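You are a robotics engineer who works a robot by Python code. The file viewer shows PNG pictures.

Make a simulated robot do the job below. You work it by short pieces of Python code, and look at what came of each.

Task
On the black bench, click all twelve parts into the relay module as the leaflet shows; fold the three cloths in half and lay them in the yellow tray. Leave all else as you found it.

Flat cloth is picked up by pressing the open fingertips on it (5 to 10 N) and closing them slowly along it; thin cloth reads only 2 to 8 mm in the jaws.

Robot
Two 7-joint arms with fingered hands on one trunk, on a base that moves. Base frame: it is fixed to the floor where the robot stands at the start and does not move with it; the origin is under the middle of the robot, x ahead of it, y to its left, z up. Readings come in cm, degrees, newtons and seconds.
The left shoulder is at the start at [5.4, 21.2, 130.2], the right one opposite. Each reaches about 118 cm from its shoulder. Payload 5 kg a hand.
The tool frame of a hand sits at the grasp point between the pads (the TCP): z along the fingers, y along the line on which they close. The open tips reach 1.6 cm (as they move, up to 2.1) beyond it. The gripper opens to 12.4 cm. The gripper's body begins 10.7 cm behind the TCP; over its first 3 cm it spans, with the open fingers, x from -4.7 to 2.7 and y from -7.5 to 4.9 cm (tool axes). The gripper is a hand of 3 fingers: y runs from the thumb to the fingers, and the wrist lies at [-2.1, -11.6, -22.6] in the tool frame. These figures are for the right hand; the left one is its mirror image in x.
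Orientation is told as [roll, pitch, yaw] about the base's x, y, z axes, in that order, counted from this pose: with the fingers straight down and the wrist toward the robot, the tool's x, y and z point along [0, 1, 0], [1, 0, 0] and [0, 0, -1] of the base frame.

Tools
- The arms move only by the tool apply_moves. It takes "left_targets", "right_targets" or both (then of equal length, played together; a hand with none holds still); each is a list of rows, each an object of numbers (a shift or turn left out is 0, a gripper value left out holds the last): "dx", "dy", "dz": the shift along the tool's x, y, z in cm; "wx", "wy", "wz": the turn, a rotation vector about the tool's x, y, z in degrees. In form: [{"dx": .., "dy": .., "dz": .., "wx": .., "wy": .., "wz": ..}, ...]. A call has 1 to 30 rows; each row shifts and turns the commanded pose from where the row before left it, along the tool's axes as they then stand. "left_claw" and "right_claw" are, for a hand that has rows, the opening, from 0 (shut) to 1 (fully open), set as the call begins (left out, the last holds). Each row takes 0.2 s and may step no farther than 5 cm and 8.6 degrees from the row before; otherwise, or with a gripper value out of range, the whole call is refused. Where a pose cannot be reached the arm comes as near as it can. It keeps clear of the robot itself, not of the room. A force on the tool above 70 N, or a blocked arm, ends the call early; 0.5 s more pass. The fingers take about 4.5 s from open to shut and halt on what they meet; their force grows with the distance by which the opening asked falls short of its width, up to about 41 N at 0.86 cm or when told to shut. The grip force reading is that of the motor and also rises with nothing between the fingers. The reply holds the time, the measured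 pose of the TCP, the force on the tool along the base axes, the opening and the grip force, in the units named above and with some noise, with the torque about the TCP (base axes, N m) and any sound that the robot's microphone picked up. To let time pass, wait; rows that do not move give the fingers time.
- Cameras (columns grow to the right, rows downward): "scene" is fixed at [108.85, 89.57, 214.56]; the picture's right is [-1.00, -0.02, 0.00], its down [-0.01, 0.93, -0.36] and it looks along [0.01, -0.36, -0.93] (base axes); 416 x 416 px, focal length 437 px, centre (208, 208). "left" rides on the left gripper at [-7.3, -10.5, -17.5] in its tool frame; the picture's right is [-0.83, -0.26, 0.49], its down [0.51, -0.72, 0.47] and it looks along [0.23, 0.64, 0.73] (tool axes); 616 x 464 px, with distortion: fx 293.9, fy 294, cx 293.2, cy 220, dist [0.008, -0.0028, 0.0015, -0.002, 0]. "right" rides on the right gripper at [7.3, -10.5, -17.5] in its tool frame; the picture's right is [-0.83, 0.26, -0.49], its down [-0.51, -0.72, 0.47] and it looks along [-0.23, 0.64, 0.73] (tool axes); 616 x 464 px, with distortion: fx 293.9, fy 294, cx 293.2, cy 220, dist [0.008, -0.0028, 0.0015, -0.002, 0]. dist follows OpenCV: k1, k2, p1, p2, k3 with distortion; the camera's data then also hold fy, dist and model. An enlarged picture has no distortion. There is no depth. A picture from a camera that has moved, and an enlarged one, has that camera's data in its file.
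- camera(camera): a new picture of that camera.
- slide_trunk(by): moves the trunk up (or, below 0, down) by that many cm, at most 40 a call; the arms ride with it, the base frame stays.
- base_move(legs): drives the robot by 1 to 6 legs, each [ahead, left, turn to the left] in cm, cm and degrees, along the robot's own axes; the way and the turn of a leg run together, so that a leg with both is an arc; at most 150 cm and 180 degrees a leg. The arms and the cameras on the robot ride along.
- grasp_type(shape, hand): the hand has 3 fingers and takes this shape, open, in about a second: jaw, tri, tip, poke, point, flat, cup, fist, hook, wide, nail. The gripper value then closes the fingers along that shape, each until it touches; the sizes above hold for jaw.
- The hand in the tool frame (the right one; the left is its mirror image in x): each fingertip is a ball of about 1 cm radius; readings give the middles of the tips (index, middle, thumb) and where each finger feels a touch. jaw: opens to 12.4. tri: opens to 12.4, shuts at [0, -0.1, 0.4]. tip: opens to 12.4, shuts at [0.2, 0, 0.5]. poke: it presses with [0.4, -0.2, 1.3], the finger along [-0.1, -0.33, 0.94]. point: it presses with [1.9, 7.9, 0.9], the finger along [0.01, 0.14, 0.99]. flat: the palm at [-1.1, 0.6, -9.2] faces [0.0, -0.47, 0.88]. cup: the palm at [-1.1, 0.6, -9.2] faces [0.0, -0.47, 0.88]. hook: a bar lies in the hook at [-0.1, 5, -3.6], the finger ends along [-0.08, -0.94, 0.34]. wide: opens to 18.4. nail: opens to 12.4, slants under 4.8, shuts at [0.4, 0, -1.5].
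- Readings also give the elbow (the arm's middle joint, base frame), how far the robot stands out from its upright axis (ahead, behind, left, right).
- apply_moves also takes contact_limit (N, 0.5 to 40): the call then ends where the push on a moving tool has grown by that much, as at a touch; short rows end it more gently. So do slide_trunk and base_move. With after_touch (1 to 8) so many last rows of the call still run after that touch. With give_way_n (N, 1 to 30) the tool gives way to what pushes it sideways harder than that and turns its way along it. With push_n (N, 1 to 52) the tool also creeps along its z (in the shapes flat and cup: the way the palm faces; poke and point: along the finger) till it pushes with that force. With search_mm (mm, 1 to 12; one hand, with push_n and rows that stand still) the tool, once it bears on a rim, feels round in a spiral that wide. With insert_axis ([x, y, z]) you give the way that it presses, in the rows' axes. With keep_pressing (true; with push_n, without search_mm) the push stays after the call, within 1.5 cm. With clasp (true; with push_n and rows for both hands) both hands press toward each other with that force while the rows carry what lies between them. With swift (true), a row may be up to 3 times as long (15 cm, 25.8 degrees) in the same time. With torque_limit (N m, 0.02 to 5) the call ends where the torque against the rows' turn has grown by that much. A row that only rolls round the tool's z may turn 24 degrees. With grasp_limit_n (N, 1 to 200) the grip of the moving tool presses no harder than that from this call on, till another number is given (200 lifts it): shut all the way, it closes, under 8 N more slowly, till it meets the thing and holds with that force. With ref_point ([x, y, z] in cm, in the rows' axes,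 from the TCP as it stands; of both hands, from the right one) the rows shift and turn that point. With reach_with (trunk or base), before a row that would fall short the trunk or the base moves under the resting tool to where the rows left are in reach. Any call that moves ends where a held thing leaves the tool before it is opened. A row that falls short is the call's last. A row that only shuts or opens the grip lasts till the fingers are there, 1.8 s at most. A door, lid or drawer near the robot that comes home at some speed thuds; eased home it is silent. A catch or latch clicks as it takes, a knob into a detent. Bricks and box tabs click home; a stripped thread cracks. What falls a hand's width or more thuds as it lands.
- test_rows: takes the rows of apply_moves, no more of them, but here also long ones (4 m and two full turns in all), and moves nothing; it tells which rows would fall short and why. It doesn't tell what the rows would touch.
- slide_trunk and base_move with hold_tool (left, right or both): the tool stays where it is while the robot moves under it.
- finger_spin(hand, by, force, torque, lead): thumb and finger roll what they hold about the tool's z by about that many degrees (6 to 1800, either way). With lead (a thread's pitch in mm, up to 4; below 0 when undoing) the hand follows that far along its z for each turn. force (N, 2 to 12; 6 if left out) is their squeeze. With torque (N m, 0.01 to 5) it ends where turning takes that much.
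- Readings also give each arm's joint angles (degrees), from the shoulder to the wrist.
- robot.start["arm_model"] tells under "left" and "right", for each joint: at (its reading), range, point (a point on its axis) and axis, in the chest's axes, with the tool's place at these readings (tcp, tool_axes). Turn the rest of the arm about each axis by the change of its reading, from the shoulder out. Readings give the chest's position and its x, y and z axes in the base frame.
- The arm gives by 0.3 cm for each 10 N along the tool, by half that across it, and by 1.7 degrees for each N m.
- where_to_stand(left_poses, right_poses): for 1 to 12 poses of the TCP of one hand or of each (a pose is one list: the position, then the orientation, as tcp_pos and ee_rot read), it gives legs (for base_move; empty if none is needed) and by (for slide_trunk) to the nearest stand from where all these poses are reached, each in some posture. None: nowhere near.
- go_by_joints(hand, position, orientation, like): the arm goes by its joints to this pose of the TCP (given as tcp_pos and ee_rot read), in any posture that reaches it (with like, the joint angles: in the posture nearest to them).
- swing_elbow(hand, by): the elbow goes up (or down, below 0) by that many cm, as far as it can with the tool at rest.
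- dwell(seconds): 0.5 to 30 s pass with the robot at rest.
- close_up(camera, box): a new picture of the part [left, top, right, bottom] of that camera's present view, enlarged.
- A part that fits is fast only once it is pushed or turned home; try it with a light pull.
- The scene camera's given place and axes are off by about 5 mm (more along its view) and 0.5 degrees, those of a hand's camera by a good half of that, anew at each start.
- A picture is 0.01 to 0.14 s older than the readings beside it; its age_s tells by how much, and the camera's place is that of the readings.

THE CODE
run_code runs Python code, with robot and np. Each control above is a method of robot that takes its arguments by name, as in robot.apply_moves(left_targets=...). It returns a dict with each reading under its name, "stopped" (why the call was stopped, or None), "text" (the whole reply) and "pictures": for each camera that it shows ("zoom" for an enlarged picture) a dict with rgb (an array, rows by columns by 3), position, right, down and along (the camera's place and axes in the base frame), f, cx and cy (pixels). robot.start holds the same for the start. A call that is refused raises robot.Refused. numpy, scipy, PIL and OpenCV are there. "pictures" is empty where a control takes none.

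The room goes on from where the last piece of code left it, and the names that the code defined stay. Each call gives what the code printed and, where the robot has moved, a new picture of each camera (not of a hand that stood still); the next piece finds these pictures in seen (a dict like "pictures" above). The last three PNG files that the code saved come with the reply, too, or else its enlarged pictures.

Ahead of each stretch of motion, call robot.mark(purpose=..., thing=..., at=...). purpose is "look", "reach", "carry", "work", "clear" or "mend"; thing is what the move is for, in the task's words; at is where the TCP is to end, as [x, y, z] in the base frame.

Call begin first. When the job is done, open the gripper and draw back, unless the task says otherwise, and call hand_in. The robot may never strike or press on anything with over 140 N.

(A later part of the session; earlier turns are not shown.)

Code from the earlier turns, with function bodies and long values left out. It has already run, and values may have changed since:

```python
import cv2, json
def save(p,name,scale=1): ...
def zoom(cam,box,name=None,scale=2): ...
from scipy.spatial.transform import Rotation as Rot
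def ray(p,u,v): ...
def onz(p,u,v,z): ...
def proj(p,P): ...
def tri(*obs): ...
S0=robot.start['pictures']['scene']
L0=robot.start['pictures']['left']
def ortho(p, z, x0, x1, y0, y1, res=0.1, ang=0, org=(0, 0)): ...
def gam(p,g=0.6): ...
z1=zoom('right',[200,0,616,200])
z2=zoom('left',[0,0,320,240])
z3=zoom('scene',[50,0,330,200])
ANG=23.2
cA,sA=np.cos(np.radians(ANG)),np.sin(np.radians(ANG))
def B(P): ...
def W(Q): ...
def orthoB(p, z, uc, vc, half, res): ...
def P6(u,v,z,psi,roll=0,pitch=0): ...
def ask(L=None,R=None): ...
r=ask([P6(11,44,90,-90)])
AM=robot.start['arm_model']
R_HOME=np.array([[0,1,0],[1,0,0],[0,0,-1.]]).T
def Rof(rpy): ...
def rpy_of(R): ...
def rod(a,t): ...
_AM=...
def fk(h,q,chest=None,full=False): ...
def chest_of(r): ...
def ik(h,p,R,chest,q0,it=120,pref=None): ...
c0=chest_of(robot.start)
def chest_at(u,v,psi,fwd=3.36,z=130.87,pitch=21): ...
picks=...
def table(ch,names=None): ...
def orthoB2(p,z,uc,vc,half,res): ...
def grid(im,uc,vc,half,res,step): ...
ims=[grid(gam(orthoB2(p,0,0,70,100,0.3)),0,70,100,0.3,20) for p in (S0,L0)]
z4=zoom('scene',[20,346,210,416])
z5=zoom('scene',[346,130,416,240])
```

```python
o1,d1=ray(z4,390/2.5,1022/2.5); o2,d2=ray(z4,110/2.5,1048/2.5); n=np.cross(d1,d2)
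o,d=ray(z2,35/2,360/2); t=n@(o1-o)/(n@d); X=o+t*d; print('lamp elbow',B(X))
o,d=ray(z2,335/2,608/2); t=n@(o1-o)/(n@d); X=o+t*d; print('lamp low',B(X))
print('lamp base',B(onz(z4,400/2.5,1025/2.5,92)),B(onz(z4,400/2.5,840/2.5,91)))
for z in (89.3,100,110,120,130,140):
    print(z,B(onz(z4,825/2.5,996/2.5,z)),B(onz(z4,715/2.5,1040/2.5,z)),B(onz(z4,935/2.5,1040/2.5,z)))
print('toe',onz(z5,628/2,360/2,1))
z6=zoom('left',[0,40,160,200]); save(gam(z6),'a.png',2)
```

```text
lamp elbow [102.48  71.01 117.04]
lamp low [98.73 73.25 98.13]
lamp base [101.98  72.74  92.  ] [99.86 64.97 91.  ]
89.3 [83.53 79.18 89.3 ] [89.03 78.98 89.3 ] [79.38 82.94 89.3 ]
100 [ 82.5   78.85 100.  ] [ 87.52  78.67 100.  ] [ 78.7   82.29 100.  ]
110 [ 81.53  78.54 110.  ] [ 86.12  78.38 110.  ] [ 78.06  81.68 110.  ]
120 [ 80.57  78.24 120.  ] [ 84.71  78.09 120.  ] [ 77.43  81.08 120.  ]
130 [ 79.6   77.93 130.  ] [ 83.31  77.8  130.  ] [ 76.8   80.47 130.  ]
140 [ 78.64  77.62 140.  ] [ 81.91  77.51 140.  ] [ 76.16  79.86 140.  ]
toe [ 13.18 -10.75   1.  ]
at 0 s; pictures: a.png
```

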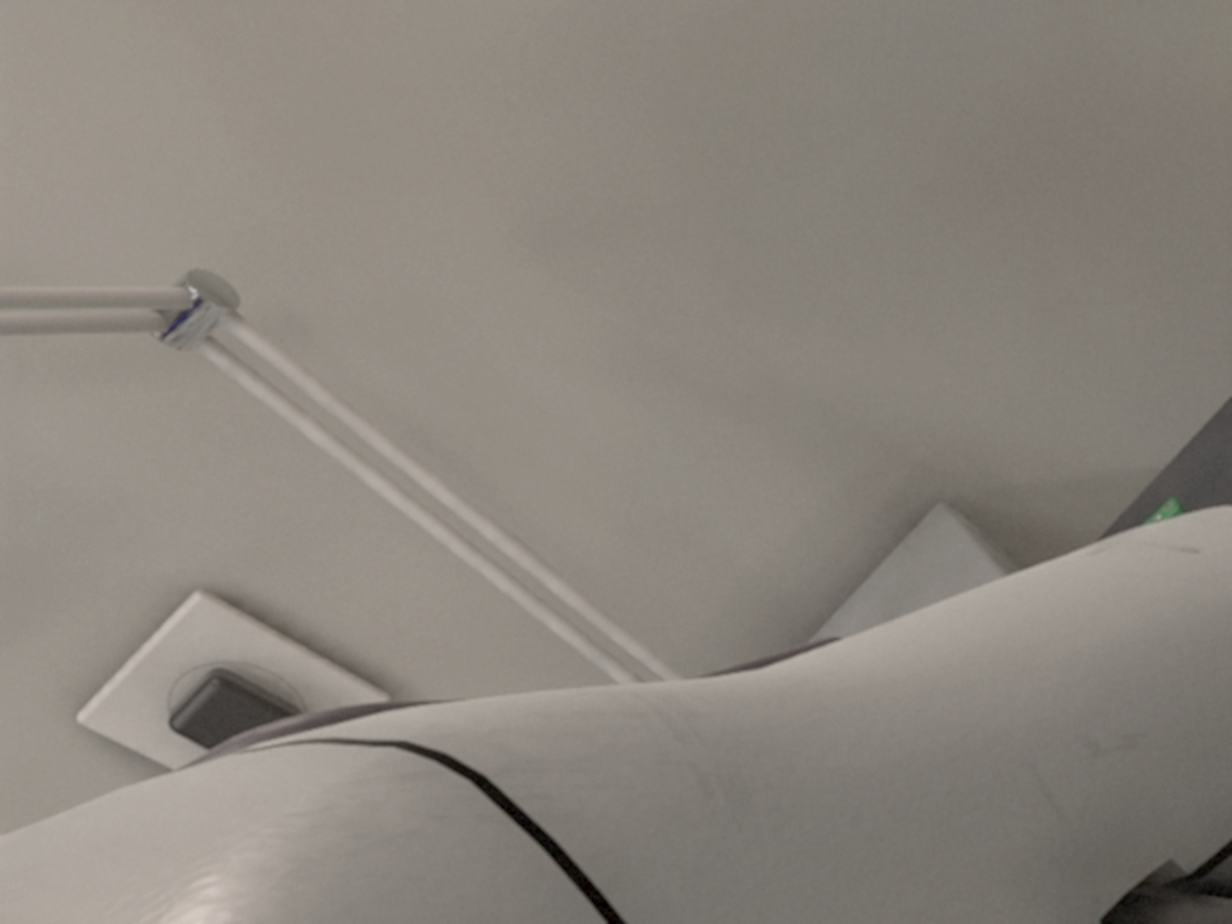

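```python
BOX=dict(bench=((0,110),(0,57),(0,85)),counter=((51.5,117),(58.5,200),(0,89.4)),shelf=((27.5,76),(-3,18.8),(113,160)),wall=((-100,200),(-50,-2),(0,250)),wall2=((117,200),(-50,200),(0,250)),lampH=((74,92),(77,93),(105,140)),lampB=((93,111),(64,84),(89,94)),lampA=((97,106),(69,80),(89,122)),tray=((73,106.5),(17.5,40),(85,89)))
def boxd(P,b):
    lo=np.array([x[0] for x in b]);hi=np.array([x[1] for x in b])
    return np.linalg.norm(np.maximum(0,np.maximum(lo-P,P-hi)),axis=-1)
def clearance(pts,p=None,R=None):
    S,E,Wr=B(pts[1]),B(pts[3]),B(pts[5]); t=np.linspace(0,1,12)[:,None]
    P=np.vstack([S+t*(E-S),E+t*(Wr-E)]); rad=np.r_[np.full(12,6.),np.linspace(6,5,12)]
    best=(99,None)
    for n,b in BOX.items():
        d=(boxd(P,b)-rad).min()
        if d<best[0]: best=(round(float(d),1),n)
    return best
def sweep(h,p,R,ch,q0=None):
    q,ep,er,pts=ik(h,p,R,ch,_AM[h]['at'] if q0 is None else q0,60)
    if ep>0.3 or er>0.5: return []
    lo,hi=_AM[h]['rg'].T; out=[(q.copy(),pts)]
    for sg in (1,-1):
        qq=q.copy(); prev=None; lst=[]
        for k in range(25):
            pc,Rc,pts,axs=fk(h,qq,ch,True); J=np.vstack([np.cross(axs,pc-pts).T,30*axs.T]); nv=np.linalg.svd(J)[2][-1]
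            if prev is None: nv=nv*np.sign(nv[2])*sg
            elif nv@prev<0: nv=-nv
            prev=nv; qq=qq+nv*10
            for _ in range(2):
                pc,Rc,pts,axs=fk(h,qq,ch,True); J=np.vstack([np.cross(axs,pc-pts).T,30*axs.T])
                qq=qq+np.degrees(np.linalg.pinv(J)@np.r_[p-pc,30*Rot.from_matrix(R@Rc.T).as_rotvec()])
            if (qq<lo+1).any() or (qq>hi-1).any(): break
            lst.append((qq.copy(),fk(h,qq,ch)[2]))
        out=out+lst if sg==1 else lst[::-1]+out
    return out
need=dict(orA=(30.5,50.2,167),orAe=(30.5,50.2,-103),orB=(89.8,44.5,-110),orBe=(89.8,44.5,-20),blue=(61.3,7.7,-61),white=(67.8,14.3,-90),purple=(72.8,9.2,-90),red=(63.3,20.6,-165),yeA=(45.8,27.8,-127),yeB=(44.2,48.6,-135),gyA=(26.4,29.8,-35),gyB=(74.2,47.4,6.5),gnA=(96,5.4,-79),gnB=(98.4,51,-9.5),s1=(18,38,180),s4=(4,38,180),t1=(18,48,-90),t4=(4,48,-90),trayL=(101,29,-90))
def evalstand(ch,h='left',need=need):
    for n,(u,v,psi) in need.items():
        x=P6(u,v,88,psi); sw=sweep(h,np.array(x[:3]),Rof(x[3:]),ch)
        print('%-7s'%n,' '.join('%d:%s%.0f'%(pts[3][2],clearance(pts)[1][0],clearance(pts)[0]) for q,pts in sw[::2]))
for st in [(15,90,-75),(15,88,-50)]:
    print(st); evalstand(chest_at(*st))
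```

```text
(15, 90, -75)
orA     142:l11 139:l9 135:l6 129:l3 123:l1 118:l-1 112:l-2 107:l-3 101:l-2 95:c0 90:c-5 86:c-6
orAe    
orB     131:l-6 129:l-6 128:l-6 127:l-6 126:l-6 125:l-6 123:l-6 121:l-6 118:l-6 114:l-6 108:l-6 101:l-6 96:l-2 93:c-2 91:c-3 92:c-3
orBe    132:l-6 130:l-6 128:l-6 126:l-6 124:l-6 122:l-6 120:l-6 117:l-6 113:l-6 106:l-6 100:l-5 94:c-1 90:c-5 87:c-6 87:c-6 88:c-3 92:c1 97:b6 103:b12 109:c18 117:c18 124:c18 131:c18 137:c18
blue    136:s-3 132:s-3 127:s-3 122:s-3 117:s-3 112:s-3 107:s-3 102:s-3 98:s-3 96:s-3 95:s-3 95:s-3 97:s-3 101:s-3
white   136:s2 131:s2 127:l1 122:l0 118:l-0 113:l-0 108:l0 103:l2 99:s2 96:c1 94:c-1 94:c-1 95:s2 98:s2 102:s2
purple  134:s-2 132:s-2 129:s-2 125:s-2 121:s-2 117:s-2 113:s-2 109:s-2 105:s-2 102:s-2 100:s-2 99:s-2 99:s-2 101:s-2 104:s-2 108:s-2 112:s-2 117:s-2 122:s-2 127:s-2 131:s-2 135:s-2
red     133:s-1 129:s-1 126:s-1 122:s-1 118:s-1 114:s-1 110:s-1 107:s-1 103:s-1 100:s-1 99:s-1
yeA     141:l6 136:l3 130:l0 125:l-1 120:l-3 115:l-3 110:l-4 104:l-4 99:l1 94:c-1 89:c-6 87:c-5 86:c1 87:b3 90:b3
yeB     135:l-6 131:l-6 128:l-6 125:l-6 122:l-6 119:l-6 115:l-6 111:l-6 107:l-6 100:l-3 94:c-1 88:c-6 84:c-6 82:c-0
gyA     85:b4 86:b6
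gyB     84:c-3 84:c1 86:c4
gnA     
gnB     131:l-6 129:l-6 128:l-6 127:l-6 126:l-6 126:l-6 125:l-6 123:l-6 121:l-6 116:l-6 109:l-6 102:l-6 96:l-3 91:c-4 89:c-6 88:c-6 89:c-6 92:c-1 97:c4 103:c11 110:l12 118:l12 125:l12 132:l12 138:l12
s1      143:s12 141:s12 139:s12 135:s12 130:s12 124:s12 117:s12 110:l11 104:c9 98:c3 93:c-2 88:c-4 86:b4
s4      143:s15 142:s15 140:s14 137:s14 132:s14 125:s14 118:s15 110:s15 103:c9 97:c2 92:c0 88:b3 87:b3 87:b4
t1      150:b21 145:s21 138:b21 130:b21 122:l19 114:l16 107:c12 100:c6 94:c-0 89:c-6 85:c-6 83:c1 82:c9 83:b16 86:b18
t4      144:s20 137:s18 129:s18 120:s20 112:c19 104:c11 97:c3 91:c-0 87:c3 84:c7 83:c12 83:b15 86:b17
trayL   132:l-5 130:l-6 127:l-6 125:l-6 123:l-6 120:l-6 117:l-6 114:l-6 111:l-6 108:l-6 105:l-3 103:l0 102:l5 103:c8 104:w9 106:w9 110:w9 114:w9 118:w9 123:w9 127:w9 131:w9 134:w9
(15, 88, -50)
orA     144:l11 141:l8 137:l5 132:l2 125:l-1 118:l-3 111:l-5 104:l-2 98:c3 92:c-3 88:c-6
orAe    149:l19 145:l13 139:l7 133:l2 125:l-3 118:l-6 110:l-6 103:l-4 97:c2 91:c-4 86:c-6 83:c-0 82:c9 82:c16 85:b17
orB     134:l-6 132:l-6 128:l-6 125:l-6 121:l-6 117:l-6 112:l-6 108:l-6 104:l-6 100:l-5 97:l-2 95:l0 95:c0 96:c1 98:c4 102:c7 106:l9 110:l9 115:l9 120:l9 126:l9
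orBe    138:l-6 133:l-6 127:l-6 122:l-6 117:l-6 112:l-6 107:l-6 101:l-6 97:l-2 93:c-2 90:c-5 89:c-6 90:c-2 93:c2
blue    134:s-3 131:s-3 128:s-3 123:s-3 118:s-3 114:s-3 109:s-3 106:s-3 103:s-3 101:s-3 101:s-3
white   136:s2 134:s2 131:s2 127:s2 123:l2 118:l2 113:l2 108:s2 105:s2 102:s2 100:s2 99:s2 100:s2
purple  129:s-2 128:s-2 126:s-2 124:s-2 121:s-2 118:s-2 115:s-2 113:s-2 110:s-2 109:s-2 108:s-2 108:s-2 108:s-2 110:s-2
red     126:s-1 124:s-1 121:s-1 118:s-1 115:s-1 112:s-1 110:s-1 108:s-1 107:s-1 106:s-1 107:s-1 108:s-1
yeA     142:l9 141:l8 140:l6 138:l5 134:l2 129:l-1 122:l-3 116:l-4 109:l-4 103:l-1 98:c3 93:c-2 90:c-4 89:c1 90:b6
yeB     144:l-1 144:l-2 142:l-4 140:l-6 135:l-6 129:l-6 123:l-6 117:l-6 110:l-6 104:l-5 98:l1 93:c-2 88:c-6 85:c-5 83:c1
gyA     89:b6 88:b6
gyB     87:c-6 86:c-1 87:c3
gnA     
gnB     138:l-6 134:l-6 129:l-6 124:l-6 120:l-6 115:l-6 110:l-6 105:l-6 100:l-6 96:l-3 93:c-2 91:c-4 91:c-4 93:c-2 96:c2
s1      141:s12 138:s12 135:s12 130:s12 123:s12 116:l11 109:l10 102:c7 96:c2 92:c-2 89:c4 88:b6
s4      138:s16 134:s16 130:s15 123:s16 116:s16 108:c13 101:c6 96:c3 92:b6 89:b6
t1      144:b21 137:b21 129:l16 120:l13 111:l10 103:l8 96:c1 90:c-5 86:c-2 83:c5 82:c14 83:b17 87:b18
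t4      123:b21 114:c20 106:c11 98:c4 92:c1 87:c5 84:c11 83:b15 84:b16 87:b18
trayL   124:l-1 122:l-2 121:l-2 120:l-2 118:l-2 117:l-2 115:l-1 114:l-0 113:l1 113:l3 113:l4 113:l6 114:l7 115:l8 117:w9 118:w9 120:w9 122:w9 123:l8 124:l8
at 0 s; pictures: none, as the robot has not moved
```

```python
Z0={}
for h in ('left','right'):
    p,R,pts,axs=fk(h,np.zeros(7),None,True); print(h,p);print(R);print(np.hstack([pts,axs])); Z0[h]=(p,R,pts,axs)
```

```text
left [  -2.34   19.05 -116.98]
[[-0.   0.8 -0.6]
 [ 1.   0.   0. ]
 [ 0.  -0.6 -0.8]]
[[  2.    12.79   0.     0.    -1.     0.  ]
 [  2.    21.17   0.     1.     0.    -0.  ]
 [  2.    21.17 -14.35   0.    -0.     1.  ]
 [  5.58  21.17 -47.84   0.    -1.    -0.  ]
 [  1.99  21.18 -61.98  -0.    -0.     1.  ]
 [  1.99  21.18 -92.01   0.    -1.    -0.  ]
 [  1.99  21.18 -97.5   -0.    -0.     1.  ]]
right [  -2.34  -19.03 -116.97]
[[ 0.   0.8 -0.6]
 [ 1.   0.   0. ]
 [ 0.  -0.6 -0.8]]
[[  2.   -12.8    0.     0.    -1.     0.  ]
 [  2.   -21.17   0.    -1.     0.     0.  ]
 [  2.   -21.17 -14.35   0.     0.    -1.  ]
 [  5.59 -21.17 -47.83   0.    -1.    -0.  ]
 [  2.   -21.17 -61.96   0.     0.    -1.  ]
 [  1.99 -21.17 -91.99  -0.    -1.    -0.  ]
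 [  1.99 -21.16 -97.49   0.     0.    -1.  ]]
at 0 s; pictures: none, as the robot has not moved
```

```python
def Ry(a): 
    c,s=np.cos(a),np.sin(a); return np.array([[c,0,s],[0,1,0],[-s,0,c]])
def aik(h,p,R,ch,n=36):
    cp,cR=ch; p0,R0_,pts0,_=Z0[h]; sg=1 if h=='left' else -1
    pc=cR.T@(p-cp); Rc=cR.T@R; Rh=Rc@R0_.T
    S=pts0[1]; Wp=pc-Rh@(p0-pts0[5]); a=pts0[3]-S; b=pts0[5]-pts0[3]
    d=np.linalg.norm(Wp-S); la,lb=np.hypot(a[0],a[2]),np.hypot(b[0],b[2])
    cs=(d*d-la*la-lb*lb)/(2*la*lb)
    if abs(cs)>1: return None
    q4=np.arccos(cs)+np.arctan2(a[0],-a[2])-np.arctan2(b[0],-b[2])
    R4=Ry(-q4); w0=a+R4@b; w0/=np.linalg.norm(w0); w=(Wp-S)/d
    Ra=Rot.align_vectors([w],[w0])[0]
    Rs=(Rot.from_rotvec(np.linspace(0,2*np.pi,n,endpoint=False)[:,None]*w)*Ra)
    e=Rs.as_euler('YXZ',degrees=True)
    Q=np.zeros((n,7)); Q[:,0]=-e[:,0];Q[:,1]=sg*e[:,1];Q[:,2]=sg*e[:,2];Q[:,3]=np.degrees(q4)
    M=Rs.as_matrix(); Rw=np.swapaxes(M@R4,1,2)@Rh
    e=Rot.from_matrix(Rw).as_euler('ZYZ',degrees=True)
    Q[:,4]=sg*e[:,0];Q[:,5]=-e[:,1];Q[:,6]=sg*e[:,2]
    lo,hi=_AM[h]['rg'].T; marg=np.minimum(Q-lo,hi-Q).min(1)
    E=(S+M@a)@cR.T+cp
    return Q,marg,cR@S+cp,E,cR@Wp+cp
BLO=np.array([[x[0] for x in b] for b in BOX.values()]);BHI=np.array([[x[1] for x in b] for b in BOX.values()])
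def clr(S,E,Wr,skipshelfwrist=True):
    S,E,Wr=B(S),B(E),B(Wr); t=np.linspace(0,1,9)[None,:,None]
    P=np.concatenate([S+t*(E[:,None]-S),E[:,None]+t*0.85*(Wr-E[:,None])],1)
    d=np.linalg.norm(np.maximum(0,np.maximum(BLO-P[:,:,None],P[:,:,None]-BHI)),axis=-1)-6
    return d.min((1,2))
def best(h,u,v,psi,ch,z=88,tilt=None):
    x=P6(u,v,z,psi); R=Rof(x[3:])
    if tilt is not None: R=tilt@R
    r=aik(h,np.array(x[:3]),R,ch)
    if r is None: return -9,0
    Q,m,S,E,Wr=r; ok=m>3
    if not ok.any(): return -8,0
    c=clr(S,E[ok],Wr); low=B(E[ok])[:,2]<118
    if not low.any(): return -7,0
    return c[low].max(), int((c[low]>3).sum())
x=P6(18,38,88,180); ch=chest_at(15,90,-75); Q,m,S,E,Wr=aik('left',np.array(x[:3]),Rof(x[3:]),ch); i=m.argmax(); print(Q[i],fk('left',Q[i],ch)[0],x)
x=P6(18,38,88,0); Q,m,S,E,Wr=aik('right',np.array(x[:3]),Rof(x[3:]),ch); i=m.argmax(); print(Q[i],fk('right',Q[i],ch)[0],x)
PARTS=dict(orA=(30.5,50.2,-13),orB=(89.8,44.5,70),blue=(61.3,7.7,-61),white=(67.8,14.3,-90),purple=(72.8,9.2,-90),red=(63.3,20.6,15),yeA=(45.8,27.8,53),yeB=(44.2,48.6,45),gyA=(26.4,29.8,-35),gyB=(74.2,47.4,6.5),gnA=(96,5.4,-79),gnB=(98.4,51,-9.5))
def report(ch):
    for n,(u,v,psi) in list(PARTS.items())+[('s1',(18,38,0)),('s4',(4,38,0)),('m4',(4,43,0)),('t1',(18,48,-90)),('t4',(4,48,-90)),('trL',(101,29,-90)),('trR',(79,29,-90))]:
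        print('%-6s'%n,' | '.join('%s %4d: %4.0f/%-2d'%((h[0],(psi+k+180)%360-180)+best(h,u,v,psi+k,ch)) for h in ('left','right') for k in (0,180)))
for st in [(25,82,-60),(28,80,-85),(20,80,-40)]:
    print(st); report(chest_at(*st))
```

```text
[ 66.17  25.75 -61.67 110.49  74.78 -76.18 -35.5 ] [74.43 34.21 87.99] [74.44464354213808, 34.19809726433603, 88.0, 0, 0, -156.8]
[ 118.03   54.36 -126.61  125.     77.3   -25.64   -3.95] [74.43 34.2  88.  ] [74.44464354213808, 34.19809726433603, 88.0, 0, 0, 23.19999999999999]
(25, 82, -60)
orA    l  -13:   16/1  | l  167:    2/0  | r  -13:   -8/0  | r  167:   10/1 
orB    l   70:   -8/0  | l -110:   -2/0  | r   70:   11/5  | r -110:   -8/0 
blue   l  -61:    2/0  | l  119:   -9/0  | r  -61:    0/0  | r  119:   -9/0 
white  l  -90:    1/0  | l   90:   -8/0  | r  -90:    4/3  | r   90:   -5/0 
purple l  -90:    3/1  | l   90:   -9/0  | r  -90:    1/0  | r   90:   -9/0 
red    l   15:   -7/0  | l -165:    3/1  | r   15:   -0/0  | r -165:   -7/0 
yeA    l   53:   -7/0  | l -127:    2/0  | r   53:   -0/0  | r -127:    1/0 
yeB    l   45:   -7/0  | l -135:   -2/0  | r   45:   11/4  | r -135:   -7/0 
gyA    l  -35:   -7/0  | l  145:    3/0  | r  -35:   19/6  | r  145:   -0/0 
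gyB    l    6:   -1/0  | l -173:   -1/0  | r    6:    9/3  | r -173:   -7/0 
gnA    l  -79:   10/16 | l  101:   -9/0  | r  -79:   -9/0  | r  101:   -9/0 
gnB    l   -9:   -2/0  | l  170:   -6/0  | r   -9:   16/5  | r  170:   -9/0 
s1     l    0:   -8/0  | l -180:   12/4  | r    0:   -8/0  | r -180:   -7/0 
s4     l    0:   -8/0  | l -180:   14/5  | r    0:   23/6  | r -180:   -8/0 
m4     l    0:   -8/0  | l -180:   17/6  | r    0:   -8/0  | r -180:   -8/0 
t1     l  -90:   18/7  | l   90:   14/4  | r  -90:   -8/0  | r   90:   17/3 
t4     l  -90:   18/8  | l   90:   -8/0  | r  -90:   -8/0  | r   90:   -8/0 
trL    l  -90:   14/6  | l   90:    9/3  | r  -90:   -9/0  | r   90:   -9/0 
trR    l  -90:   -2/0  | l   90:   -7/0  | r  -90:   12/8  | r   90:   -3/0 
(28, 80, -85)
orA    l  -13:   -7/0  | l  167:   10/4  | r  -13:   -8/0  | r  167:   13/1 
orB    l   70:   10/2  | l -110:   -2/0  | r   70:   -8/0  | r -110:   -8/0 
blue   l  -61:    1/0  | l  119:   -6/0  | r  -61:   -0/0  | r  119:   -9/0 
white  l  -90:    2/0  | l   90:   -7/0  | r  -90:    5/4  | r   90:   -9/0 
purple l  -90:    3/1  | l   90:   -6/0  | r  -90:   -1/0  | r   90:   -9/0 
red    l   15:   -2/0  | l -165:    3/0  | r   15:   -1/0  | r -165:   -8/0 
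yeA    l   53:   -7/0  | l -127:    3/1  | r   53:   -1/0  | r -127:   -7/0 
yeB    l   45:   -7/0  | l -135:   -8/0  | r   45:   13/5  | r -135:   -8/0 
gyA    l  -35:   -7/0  | l  145:    2/0  | r  -35:   19/6  | r  145:   -7/0 
gyB    l    6:   -8/0  | l -173:   -5/0  | r    6:   12/5  | r -173:   -8/0 
gnA    l  -79:    6/11 | l  101:   -9/0  | r  -79:   -9/0  | r  101:   -9/0 
gnB    l   -9:   12/4  | l  170:   -6/0  | r   -9:   -8/0  | r  170:   -9/0 
s1     l    0:   -7/0  | l -180:   12/4  | r    0:   20/7  | r -180:   -7/0 
s4     l    0:   -8/0  | l -180:   11/4  | r    0:   23/6  | r -180:   -7/0 
m4     l    0:   -8/0  | l -180:   13/6  | r    0:   23/6  | r -180:   -8/0 
t1     l  -90:   14/4  | l   90:   12/4  | r  -90:   -8/0  | r   90:   18/3 
t4     l  -90:   13/4  | l   90:   13/4  | r  -90:   -8/0  | r   90:   20/2 
trL    l  -90:   12/6  | l   90:    4/1  | r  -90:   -9/0  | r   90:   -9/0 
trR    l  -90:    4/1  | l   90:   -7/0  | r  -90:   -8/0  | r   90:   -9/0 
(20, 80, -40)
orA    l  -13:   16/2  | l  167:    1/0  | r  -13:   -8/0  | r  167:    5/1 
orB    l   70:   -7/0  | l -110:   -1/0  | r   70:   11/10 | r -110:   13/1 
blue   l  -61:    2/0  | l  119:   -9/0  | r  -61:    0/0  | r  119:   -7/0 
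white  l  -90:    5/2  | l   90:   -9/0  | r  -90:    3/1  | r   90:   -3/0 
purple l  -90:    3/3  | l   90:   -9/0  | r  -90:    2/0  | r   90:   -6/0 
red    l   15:    1/0  | l -165:    4/9  | r   15:   -0/0  | r -165:   -8/0 
yeA    l   53:   -8/0  | l -127:    2/0  | r   53:   -1/0  | r -127:   -8/0 
yeB    l   45:   -7/0  | l -135:    1/0  | r   45:    9/5  | r -135:   -7/0 
gyA    l  -35:   16/1  | l  145:    3/2  | r  -35:   -8/0  | r  145:   -2/0 
gyB    l    6:    1/0  | l -173:   -3/0  | r    6:    9/3  | r -173:   -7/0 
gnA    l  -79:   -9/0  | l  101:   -9/0  | r  -79:   -9/0  | r  101:   -9/0 
gnB    l   -9:   -2/0  | l  170:   -6/0  | r   -9:   14/8  | r  170:   -9/0 
s1     l    0:   -8/0  | l -180:   11/4  | r    0:   -8/0  | r -180:   -8/0 
s4     l    0:   -8/0  | l -180:   15/4  | r    0:   -8/0  | r -180:   -8/0 
m4     l    0:   -8/0  | l -180:   18/7  | r    0:   -8/0  | r -180:   -8/0 
t1     l  -90:   19/11 | l   90:   15/2  | r  -90:   -8/0  | r   90:   -8/0 
t4     l  -90:   20/10 | l   90:   -8/0  | r  -90:   -8/0  | r   90:   -8/0 
trL    l  -90:   14/7  | l   90:   -9/0  | r  -90:   -9/0  | r   90:   -9/0 
trR    l  -90:    0/0  | l   90:   -8/0  | r  -90:    9/3  | r   90:   -3/0
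at 0 s; pictures: none, as the robot has not moved
```

```python
def tiltU(a): # wrist moves toward +v (away from the wall)
    return Rot.from_rotvec(-np.radians(a)*np.array([cA,sA,0])).as_matrix()
print(B(W([0,0,0])+tiltU(10)@np.array([0,0,20.])))
BN=list(BOX)
def clr2(S,E,Wr):
    S,E,Wr=B(S),B(E),B(Wr); t=np.linspace(0,1,9)[None,:,None]
    P=np.concatenate([S+t*(E[:,None]-S),E[:,None]+t*(Wr-E[:,None])],1)
    rad=np.r_[np.full(9,5.5),np.linspace(5.5,4.5,9)]
    d=np.linalg.norm(np.maximum(0,np.maximum(BLO-P[:,:,None],P[:,:,None]-BHI)),axis=-1)-rad[None,:,None]
    d=d.min(1); d[:,BN.index('shelf')]+=2
    return d.min(1),d.argmin(1)
def best(h,u,v,psi,ch,z=87.7,tilt=0,n=48,det=False):
    x=P6(u,v,z,psi); R=tiltU(tilt)@Rof(x[3:])
    r=aik(h,np.array(x[:3]),R,ch,n)
    if r is None: return -9,'far'
    Q,m,S,E,Wr=r; ok=(m>4)&(B(E)[:,2]<116)&(Q[:,0]<100)
    if not ok.any(): return -8,'lim'
    c,a=clr2(S,E[ok],Wr); g=c>3
    zs=B(E[ok])[g,2]
    return c.max(),BN[a[c.argmax()]][:5]+(' z%.0f-%.0f'%(zs.min(),zs.max()) if g.any() else '')
TILT=dict(blue=12,purple=9,white=3,red=10)
def partscore(n,ch):
    u,v,psi=PARTS[n]; out=[]
    for h in ('left','right'):
        for k in (0,180):
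            ps=(psi+k+180)%360-180
            if h=='left' and 20<ps<150: continue
            if h=='right' and (ps>100 or ps<-115): continue
            out.append((best(h,u,v,ps,ch,tilt=TILT.get(n,0)),h,ps))
    return out
res=[]
for u0 in (8,14,20,26,32):
  for v0 in (76,80,84,88,92):
    for hd in (-110,-100,-90,-80,-70,-60,-50):
        ch=chest_at(u0,v0,hd)
        rel={'left':min(best('left',u,v,180,ch,z=89)[0] for u,v in [(18,38),(4,38),(4,43),(18,43)]),'right':min(best('right',u,v,0,ch,z=89)[0] for u,v in [(18,38),(4,38),(4,43),(18,43)])}
        ter={h:min(best(h,u,48,-90,ch,z=89)[0] for u in (4,18)) for h in ('left','right')}
        sc={}
        for n in PARTS:
            sc[n]=max([(min(b[0],(ter if n[0]=='g' else rel)[h],8),h[0],ps) for b,h,ps in partscore(n,ch)])
        res.append((sum(min(s[0],5) for s in sc.values()),u0,v0,hd,sc))
res.sort(key=lambda x:-x[0])
for r in res[:14]: print('%.0f'%r[0],r[1:4],' '.join('%s:%s%d=%.0f'%(n,s[1],s[2],s[0]) for n,s in r[4].items()))
```

```text
[-0.    3.47 19.7 ]
55 (20, 92, -90) orA:r-13=8 orB:l-110=8 blue:l-61=5 white:l-90=6 purple:l-90=5 red:l15=3 yeA:l-127=3 yeB:r45=8 gyA:l-35=5 gyB:l6=5 gnA:l-79=8 gnB:l-9=8
55 (20, 88, -80) orA:r-13=8 orB:l-110=8 blue:l-61=5 white:l-90=6 purple:l-90=5 red:l15=3 yeA:l-127=3 yeB:r45=8 gyA:l-35=5 gyB:l6=5 gnA:l-79=8 gnB:l-9=8
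54 (26, 92, -100) orA:r-13=8 orB:l-110=8 blue:l-61=5 white:l-90=6 purple:l-90=5 red:l15=2 yeA:l-127=2 yeB:r45=8 gyA:l-35=5 gyB:l6=5 gnA:l-79=8 gnB:l-9=8
45 (14, 92, -70) orA:r-13=8 orB:l-110=8 blue:l-61=5 white:l-90=6 purple:l-90=5 red:l-165=5 yeA:l-127=5 yeB:r45=8 gyA:l-35=8 gyB:l6=5 gnA:r-79=-9 gnB:l-9=8
45 (14, 92, -60) orA:r-13=8 orB:l-110=8 blue:l-61=5 white:l-90=6 purple:l-90=5 red:l-165=5 yeA:l-127=7 yeB:r45=8 gyA:l-35=8 gyB:l6=6 gnA:r-79=-9 gnB:l-9=8
45 (8, 92, -70) orA:r-13=8 orB:l-110=8 blue:l-61=5 white:l-90=6 purple:l-90=5 red:l-165=5 yeA:l-127=5 yeB:r45=8 gyA:l-35=8 gyB:l6=6 gnA:r-79=-9 gnB:l-9=8
45 (8, 92, -60) orA:r-13=8 orB:l-110=8 blue:l-61=5 white:l-90=6 purple:l-90=5 red:l-165=5 yeA:l-127=7 yeB:r45=8 gyA:l-35=8 gyB:l6=8 gnA:r-79=-9 gnB:l-9=8
45 (32, 92, -110) orA:r-13=8 orB:l-110=-3 blue:l-61=5 white:l-90=6 purple:l-90=5 red:l15=3 yeA:l-127=3 yeB:r45=8 gyA:r-35=8 gyB:l6=4 gnA:l-79=8 gnB:l-9=8
45 (8, 84, -50) orA:l-13=8 orB:l-110=8 blue:l-61=5 white:l-90=6 purple:l-90=5 red:l-165=5 yeA:l-127=5 yeB:l-135=4 gyA:l-35=8 gyB:l6=5 gnA:r-79=-9 gnB:l-9=8
44 (8, 88, -50) orA:l-13=8 orB:l-110=8 blue:l-61=5 white:l-90=6 purple:l-90=5 red:l-165=5 yeA:l-127=7 yeB:l-135=4 gyA:l-35=8 gyB:l6=6 gnA:r-79=-9 gnB:l-9=8
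44 (14, 92, -80) orA:r-13=8 orB:l-110=8 blue:l-61=5 white:l-90=6 purple:l-90=5 red:l-165=5 yeA:l-127=4 yeB:r45=8 gyA:l-35=6 gyB:l6=5 gnA:r-79=-9 gnB:l-9=8
44 (14, 88, -70) orA:r-13=8 orB:l-110=8 blue:l-61=5 white:l-90=6 purple:l-90=5 red:l-165=5 yeA:l-127=4 yeB:r45=8 gyA:l-35=6 gyB:l6=5 gnA:r-79=-9 gnB:l-9=8
44 (14, 92, -50) orA:l167=4 orB:l-110=8 blue:l-61=5 white:l-90=6 purple:l-90=5 red:l-165=5 yeA:l-127=7 yeB:r45=8 gyA:l-35=8 gyB:l6=4 gnA:r-79=-9 gnB:l-9=5
44 (8, 88, -60) orA:l-13=8 orB:l-110=8 blue:l-61=5 white:l-90=6 purple:l-90=5 red:l-165=5 yeA:l-127=5 yeB:l-135=3 gyA:l-35=8 gyB:l6=6 gnA:r-79=-9 gnB:l-9=8
at 0 s; pictures: none, as the robot has not moved
```

```python
ST={}
def upd(r):
    for k,v in r.items():
        if k not in('pictures',): ST[k]=v
    return r
upd(robot.start)
def show(r=None,hands=('left','right')):
    if r is not None:
        upd(r)
        print('t',r.get('time'),'stopped',r.get('stopped'))
        known=('time','left_','right_','trunk','robot x','stands','chest','at ')
        for l in r['text'].split('\n'):
            if not l.startswith(known): print('  >>',l)
    for h in hands:
        p=B(ST[h+'_tcp_pos']); o=ST[h+'_ee_rot']
        print(' ',h,'tcpB',p,'rpy',o,'psi %.1f'%((o[2]-ANG+180)%360-180),'F',ST[h+'_ft_force'],'w',ST[h+'_width'],'g',ST[h+'_grip_force'],'\n     q',ST[h+'_joint angles'],'elbowB',B(ST[h+'_elbow']))
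    x,y,hd=ST['robot x, y, heading']; print('  robotB',B([x,y,0])[:2],'%.1f'%(hd-ANG),'chest',B(ST['chest position']),'pitch %.1f'%np.degrees(np.arcsin(-ST['chest axes'][0][2])),ST['stands out'],ST['trunk travel left (down, up)'])
def mark(purpose,thing,uvz):
    robot.mark(purpose=purpose,thing=thing,at=[float(round(x,1)) for x in W(uvz)])
mark('reach','orange relay',[30.5,50.2,100])
r=robot.base_move(legs=[[0,30,0]]); show(r); print(r['text'])
```

```text
t 3.1 stopped None
  left tcpB [ 31.6   83.12 103.63] rpy [-0.2, 0.2, 0.1] psi -23.1 F [-0.1, 0.2, -0.1] w 12.35 g 0.1 
     q [44.8, 39.4, 10.8, 106.1, 40.8, -96.2, 2.4] elbowB [ -9.83 102.38  98.1 ]
  right tcpB [  3.39  39.64 105.94] rpy [-0.1, -0.6, 0.0] psi -23.2 F [0.3, 0.1, 0.3] w 12.37 g 0.0 
     q [43.0, -22.8, -14.5, 127.8, -28.0, -114.4, -3.6] elbowB [-29.7   52.22  90.92]
  robotB [-51.7   63.87] -23.2 chest [-48.58  62.63 130.89] pitch 21.0 [79.0, 26.0, 61.0, 30.0] [-49.0, 7.4]
time: 3.1
left_tcp_pos: [69.17, 81.03, 103.63]
left_ee_rot: [-0.2, 0.2, 0.1]
left_ft_force: [-0.1, 0.2, -0.1]
left_ft_torque: [-0.02, -0.03, 0.01]
left_width: 12.35
left_grip_force: 0.1
left_shape: jaw
left_fingertips: [[-0.94, 7.14, 0.46], [1.66, 7.1, 0.5], [-0.07, -7.24, 0.19]]
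left_joint angles: [44.8, 39.4, 10.8, 106.1, 40.8, -96.2, 2.4]
left_elbow: [23.5, 82.41, 98.1]
right_tcp_pos: [60.37, 29.95, 105.94]
right_ee_rot: [-0.1, -0.6, 0.0]
right_ft_force: [0.3, 0.1, 0.3]
right_ft_torque: [-0.02, 0.05, 0.01]
right_width: 12.37
right_grip_force: 0.0
right_shape: jaw
right_fingertips: [[0.88, 7.13, 0.37], [-1.6, 7.17, 0.47], [-0.05, -7.26, 0.21]]
right_joint angles: [43.0, -22.8, -14.5, 127.8, -28.0, -114.4, -3.6]
right_elbow: [25.0, 28.48, 90.92]
trunk travel left (down, up): [-49.0, 7.4]
robot x, y, heading: [0.19, 30.52, -0.0]
stands out: [79.0, 26.0, 61.0, 30.0]
chest position: [3.54, 30.61, 130.89]
chest axes: [[0.9335, -0.002, -0.3585], [0.0016, 1.0, -0.0015], [0.3585, 0.0008, 0.9335]]
at 3 s; pictures: scene, right, left
```

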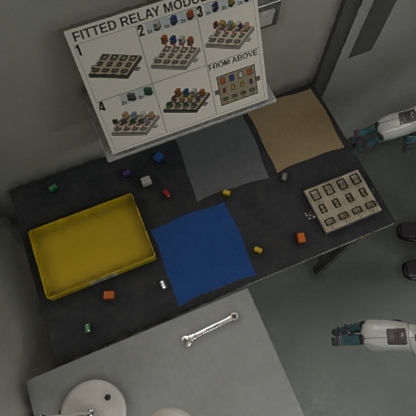

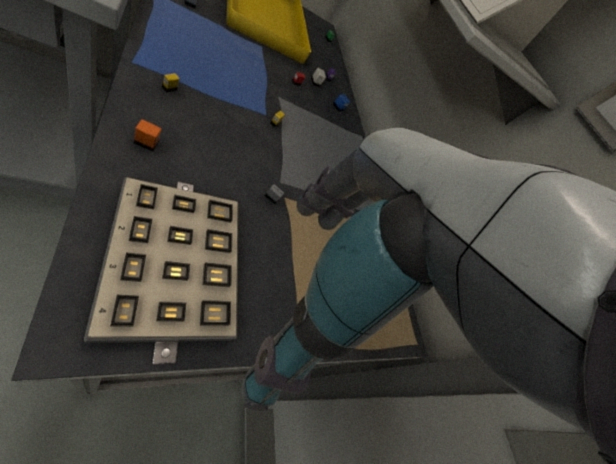

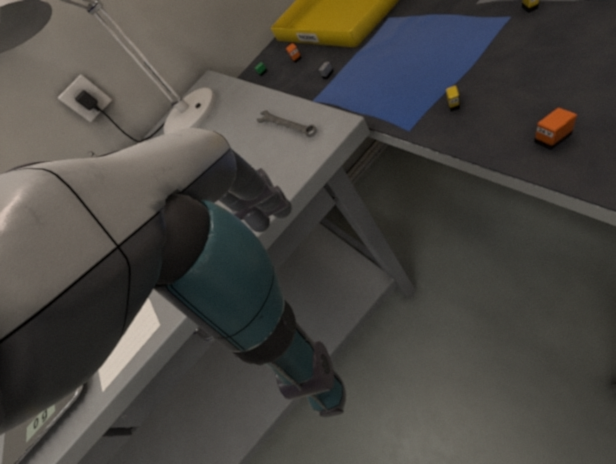

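```python
R1=seen['right'];L1=seen['left'];S1=seen['scene']
z7=zoom('left',[0,0,220,165]); save(gam(z7),'a.png',2)
z8=zoom('right',[410,0,616,155]); save(gam(z8),'b.png',2)
z9=zoom('left',[0,270,260,464]); save(gam(z9),'c.png',2)
zbS=zoom('scene',[300,160,385,245])
zbR=zoom('right',[45,160,295,375])
```

```text
at 3 s; pictures: a.png, b.png, c.png
```

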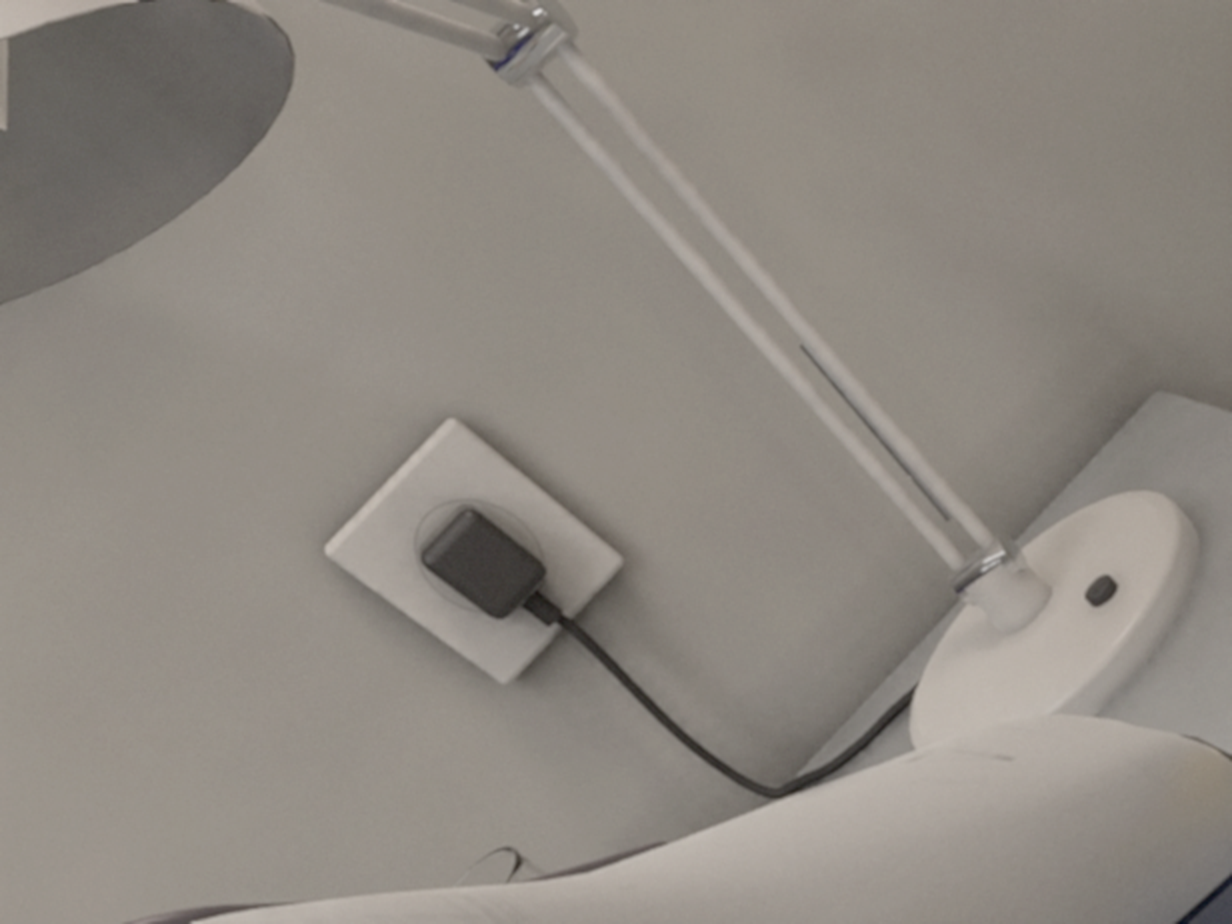

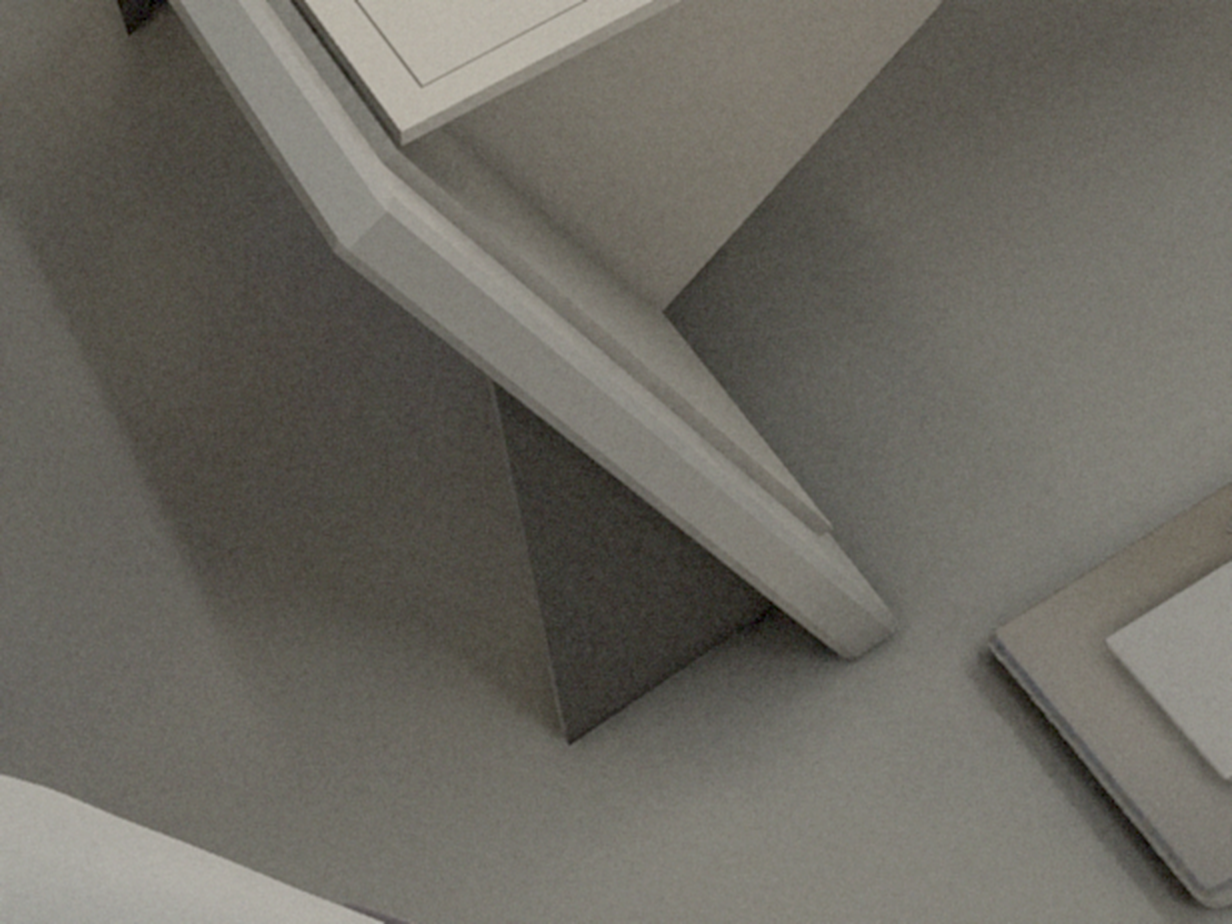

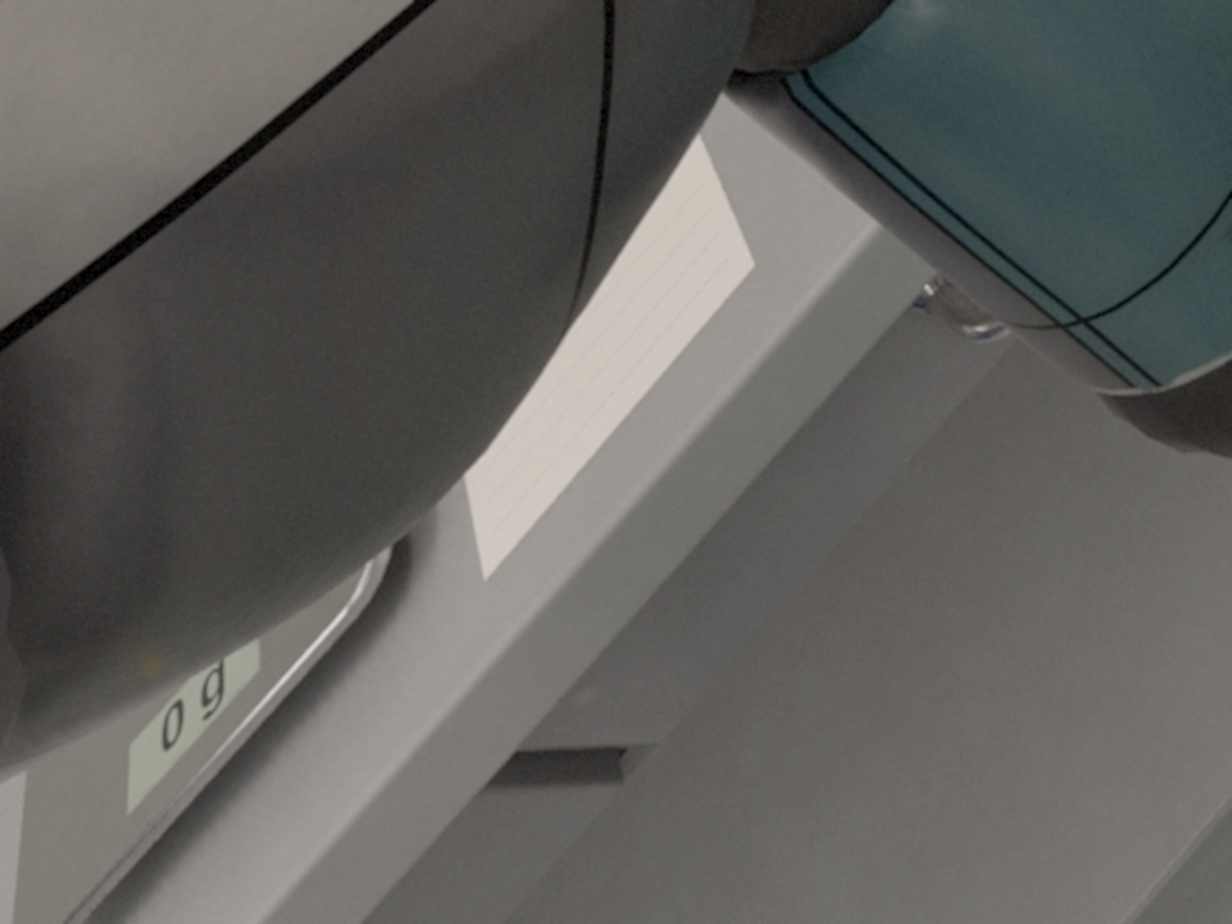

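```python
def onv(p,u,v,vv):
    o,d=ray(p,u,v); ob=B(o); db=B(o+d)-ob; return ob+db*(vv-ob[1])/db[1]
def onu(p,u,v,uu):
    o,d=ray(p,u,v); ob=B(o); db=B(o+d)-ob; return ob+db*(uu-ob[0])/db[0]
X,e=tri((z8,392/2,190/2),(z3,1006/3,445/3)); print('shelf front top corner',B(X),e); us=B(X)[0]
print('lower front',onu(z8,338/2,245/2,us),'wall low',onu(z8,850/2,658/2,us))
X,e=tri((z8,568/2,742/2),(z1,500/2,79/2)); print('bracket tip',B(X),e); ub=B(X)[0]; vb=B(X)[1]
print('bracket front',onu(z8,490/2,385/2,ub),'far bracket tip',onv(z8,128/2,34/2,vb))
X,e=tri((z8,992/2,645/2),(z1,730/2,38/2)); print('switch',B(X),e)
for uv in [(293,60),(150,232),(0,305),(150,2)]:
    print('lamp rim',[np.round(onu(z7,uv[0]/2,uv[1]/2,uu),1) for uu in (75,82,89)])
X,e=tri((z7,1100/2,590/2),(z4,480/2.5,937/2.5)); print('lamp button',B(X),e)
X,e=tri((L1,364,117),(S0,745/3,868/3)); print('counter corner',B(X),e)
print('paper',B(onz(z9,754/2,263/2,89.3)),B(onz(z9,485/2,580/2,89.3)),'scale',B(onz(z9,385/2,560/2,91)))
a=grid(gam(orthoB(zbS,86.5,11,44,13,0.025),0.7),11,44,13,0.025,2); save(a,'a.png')
a=grid(gam(orthoB(zbR,86.5,11,44,13,0.025),0.7),11,44,13,0.025,2); save(a,'b.png')
```

```text
shelf front top corner [ 30.17  20.78 119.51] [0.16928722734855056, 0.16928722734855306]
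lower front [ 30.17  20.57 118.45] wall low [ 30.17  -2.17 118.42]
bracket tip [ 32.5   -1.33 112.85] [0.14353011595971465, 0.14353011595969656]
bracket front [ 32.5   12.13 117.87] far bracket tip [ 72.74  -1.33 113.32]
switch [ 33.54 -11.   119.84] [0.275530610324594, 0.275530610324578]
lamp rim [array([ 75. ,  79.2, 121. ]), array([ 82. ,  79.1, 121. ]), array([ 89. ,  78.9, 120.9])]
lamp rim [array([ 75. ,  84.4, 120.7]), array([ 82. ,  84.8, 120.7]), array([ 89. ,  85.3, 120.6])]
lamp rim [array([ 75. ,  87.7, 121.6]), array([ 82. ,  88.6, 121.7]), array([ 89. ,  89.5, 121.7])]
lamp rim [array([ 75. ,  80.4, 123.1]), array([ 82. ,  80.4, 123.4]), array([ 89. ,  80.4, 123.6])]
lamp button [97.56 71.12 91.51] [0.579167322908111, 0.5791673229081196]
counter corner [52.1  58.72 88.9 ] [0.16059798239248338, 0.16059798239247]
paper [ 55.08 104.93  89.3 ] [ 54.6  118.01  89.3 ] scale [ 57.   119.94  91.  ]
at 3 s; pictures: a.png, b.png
```

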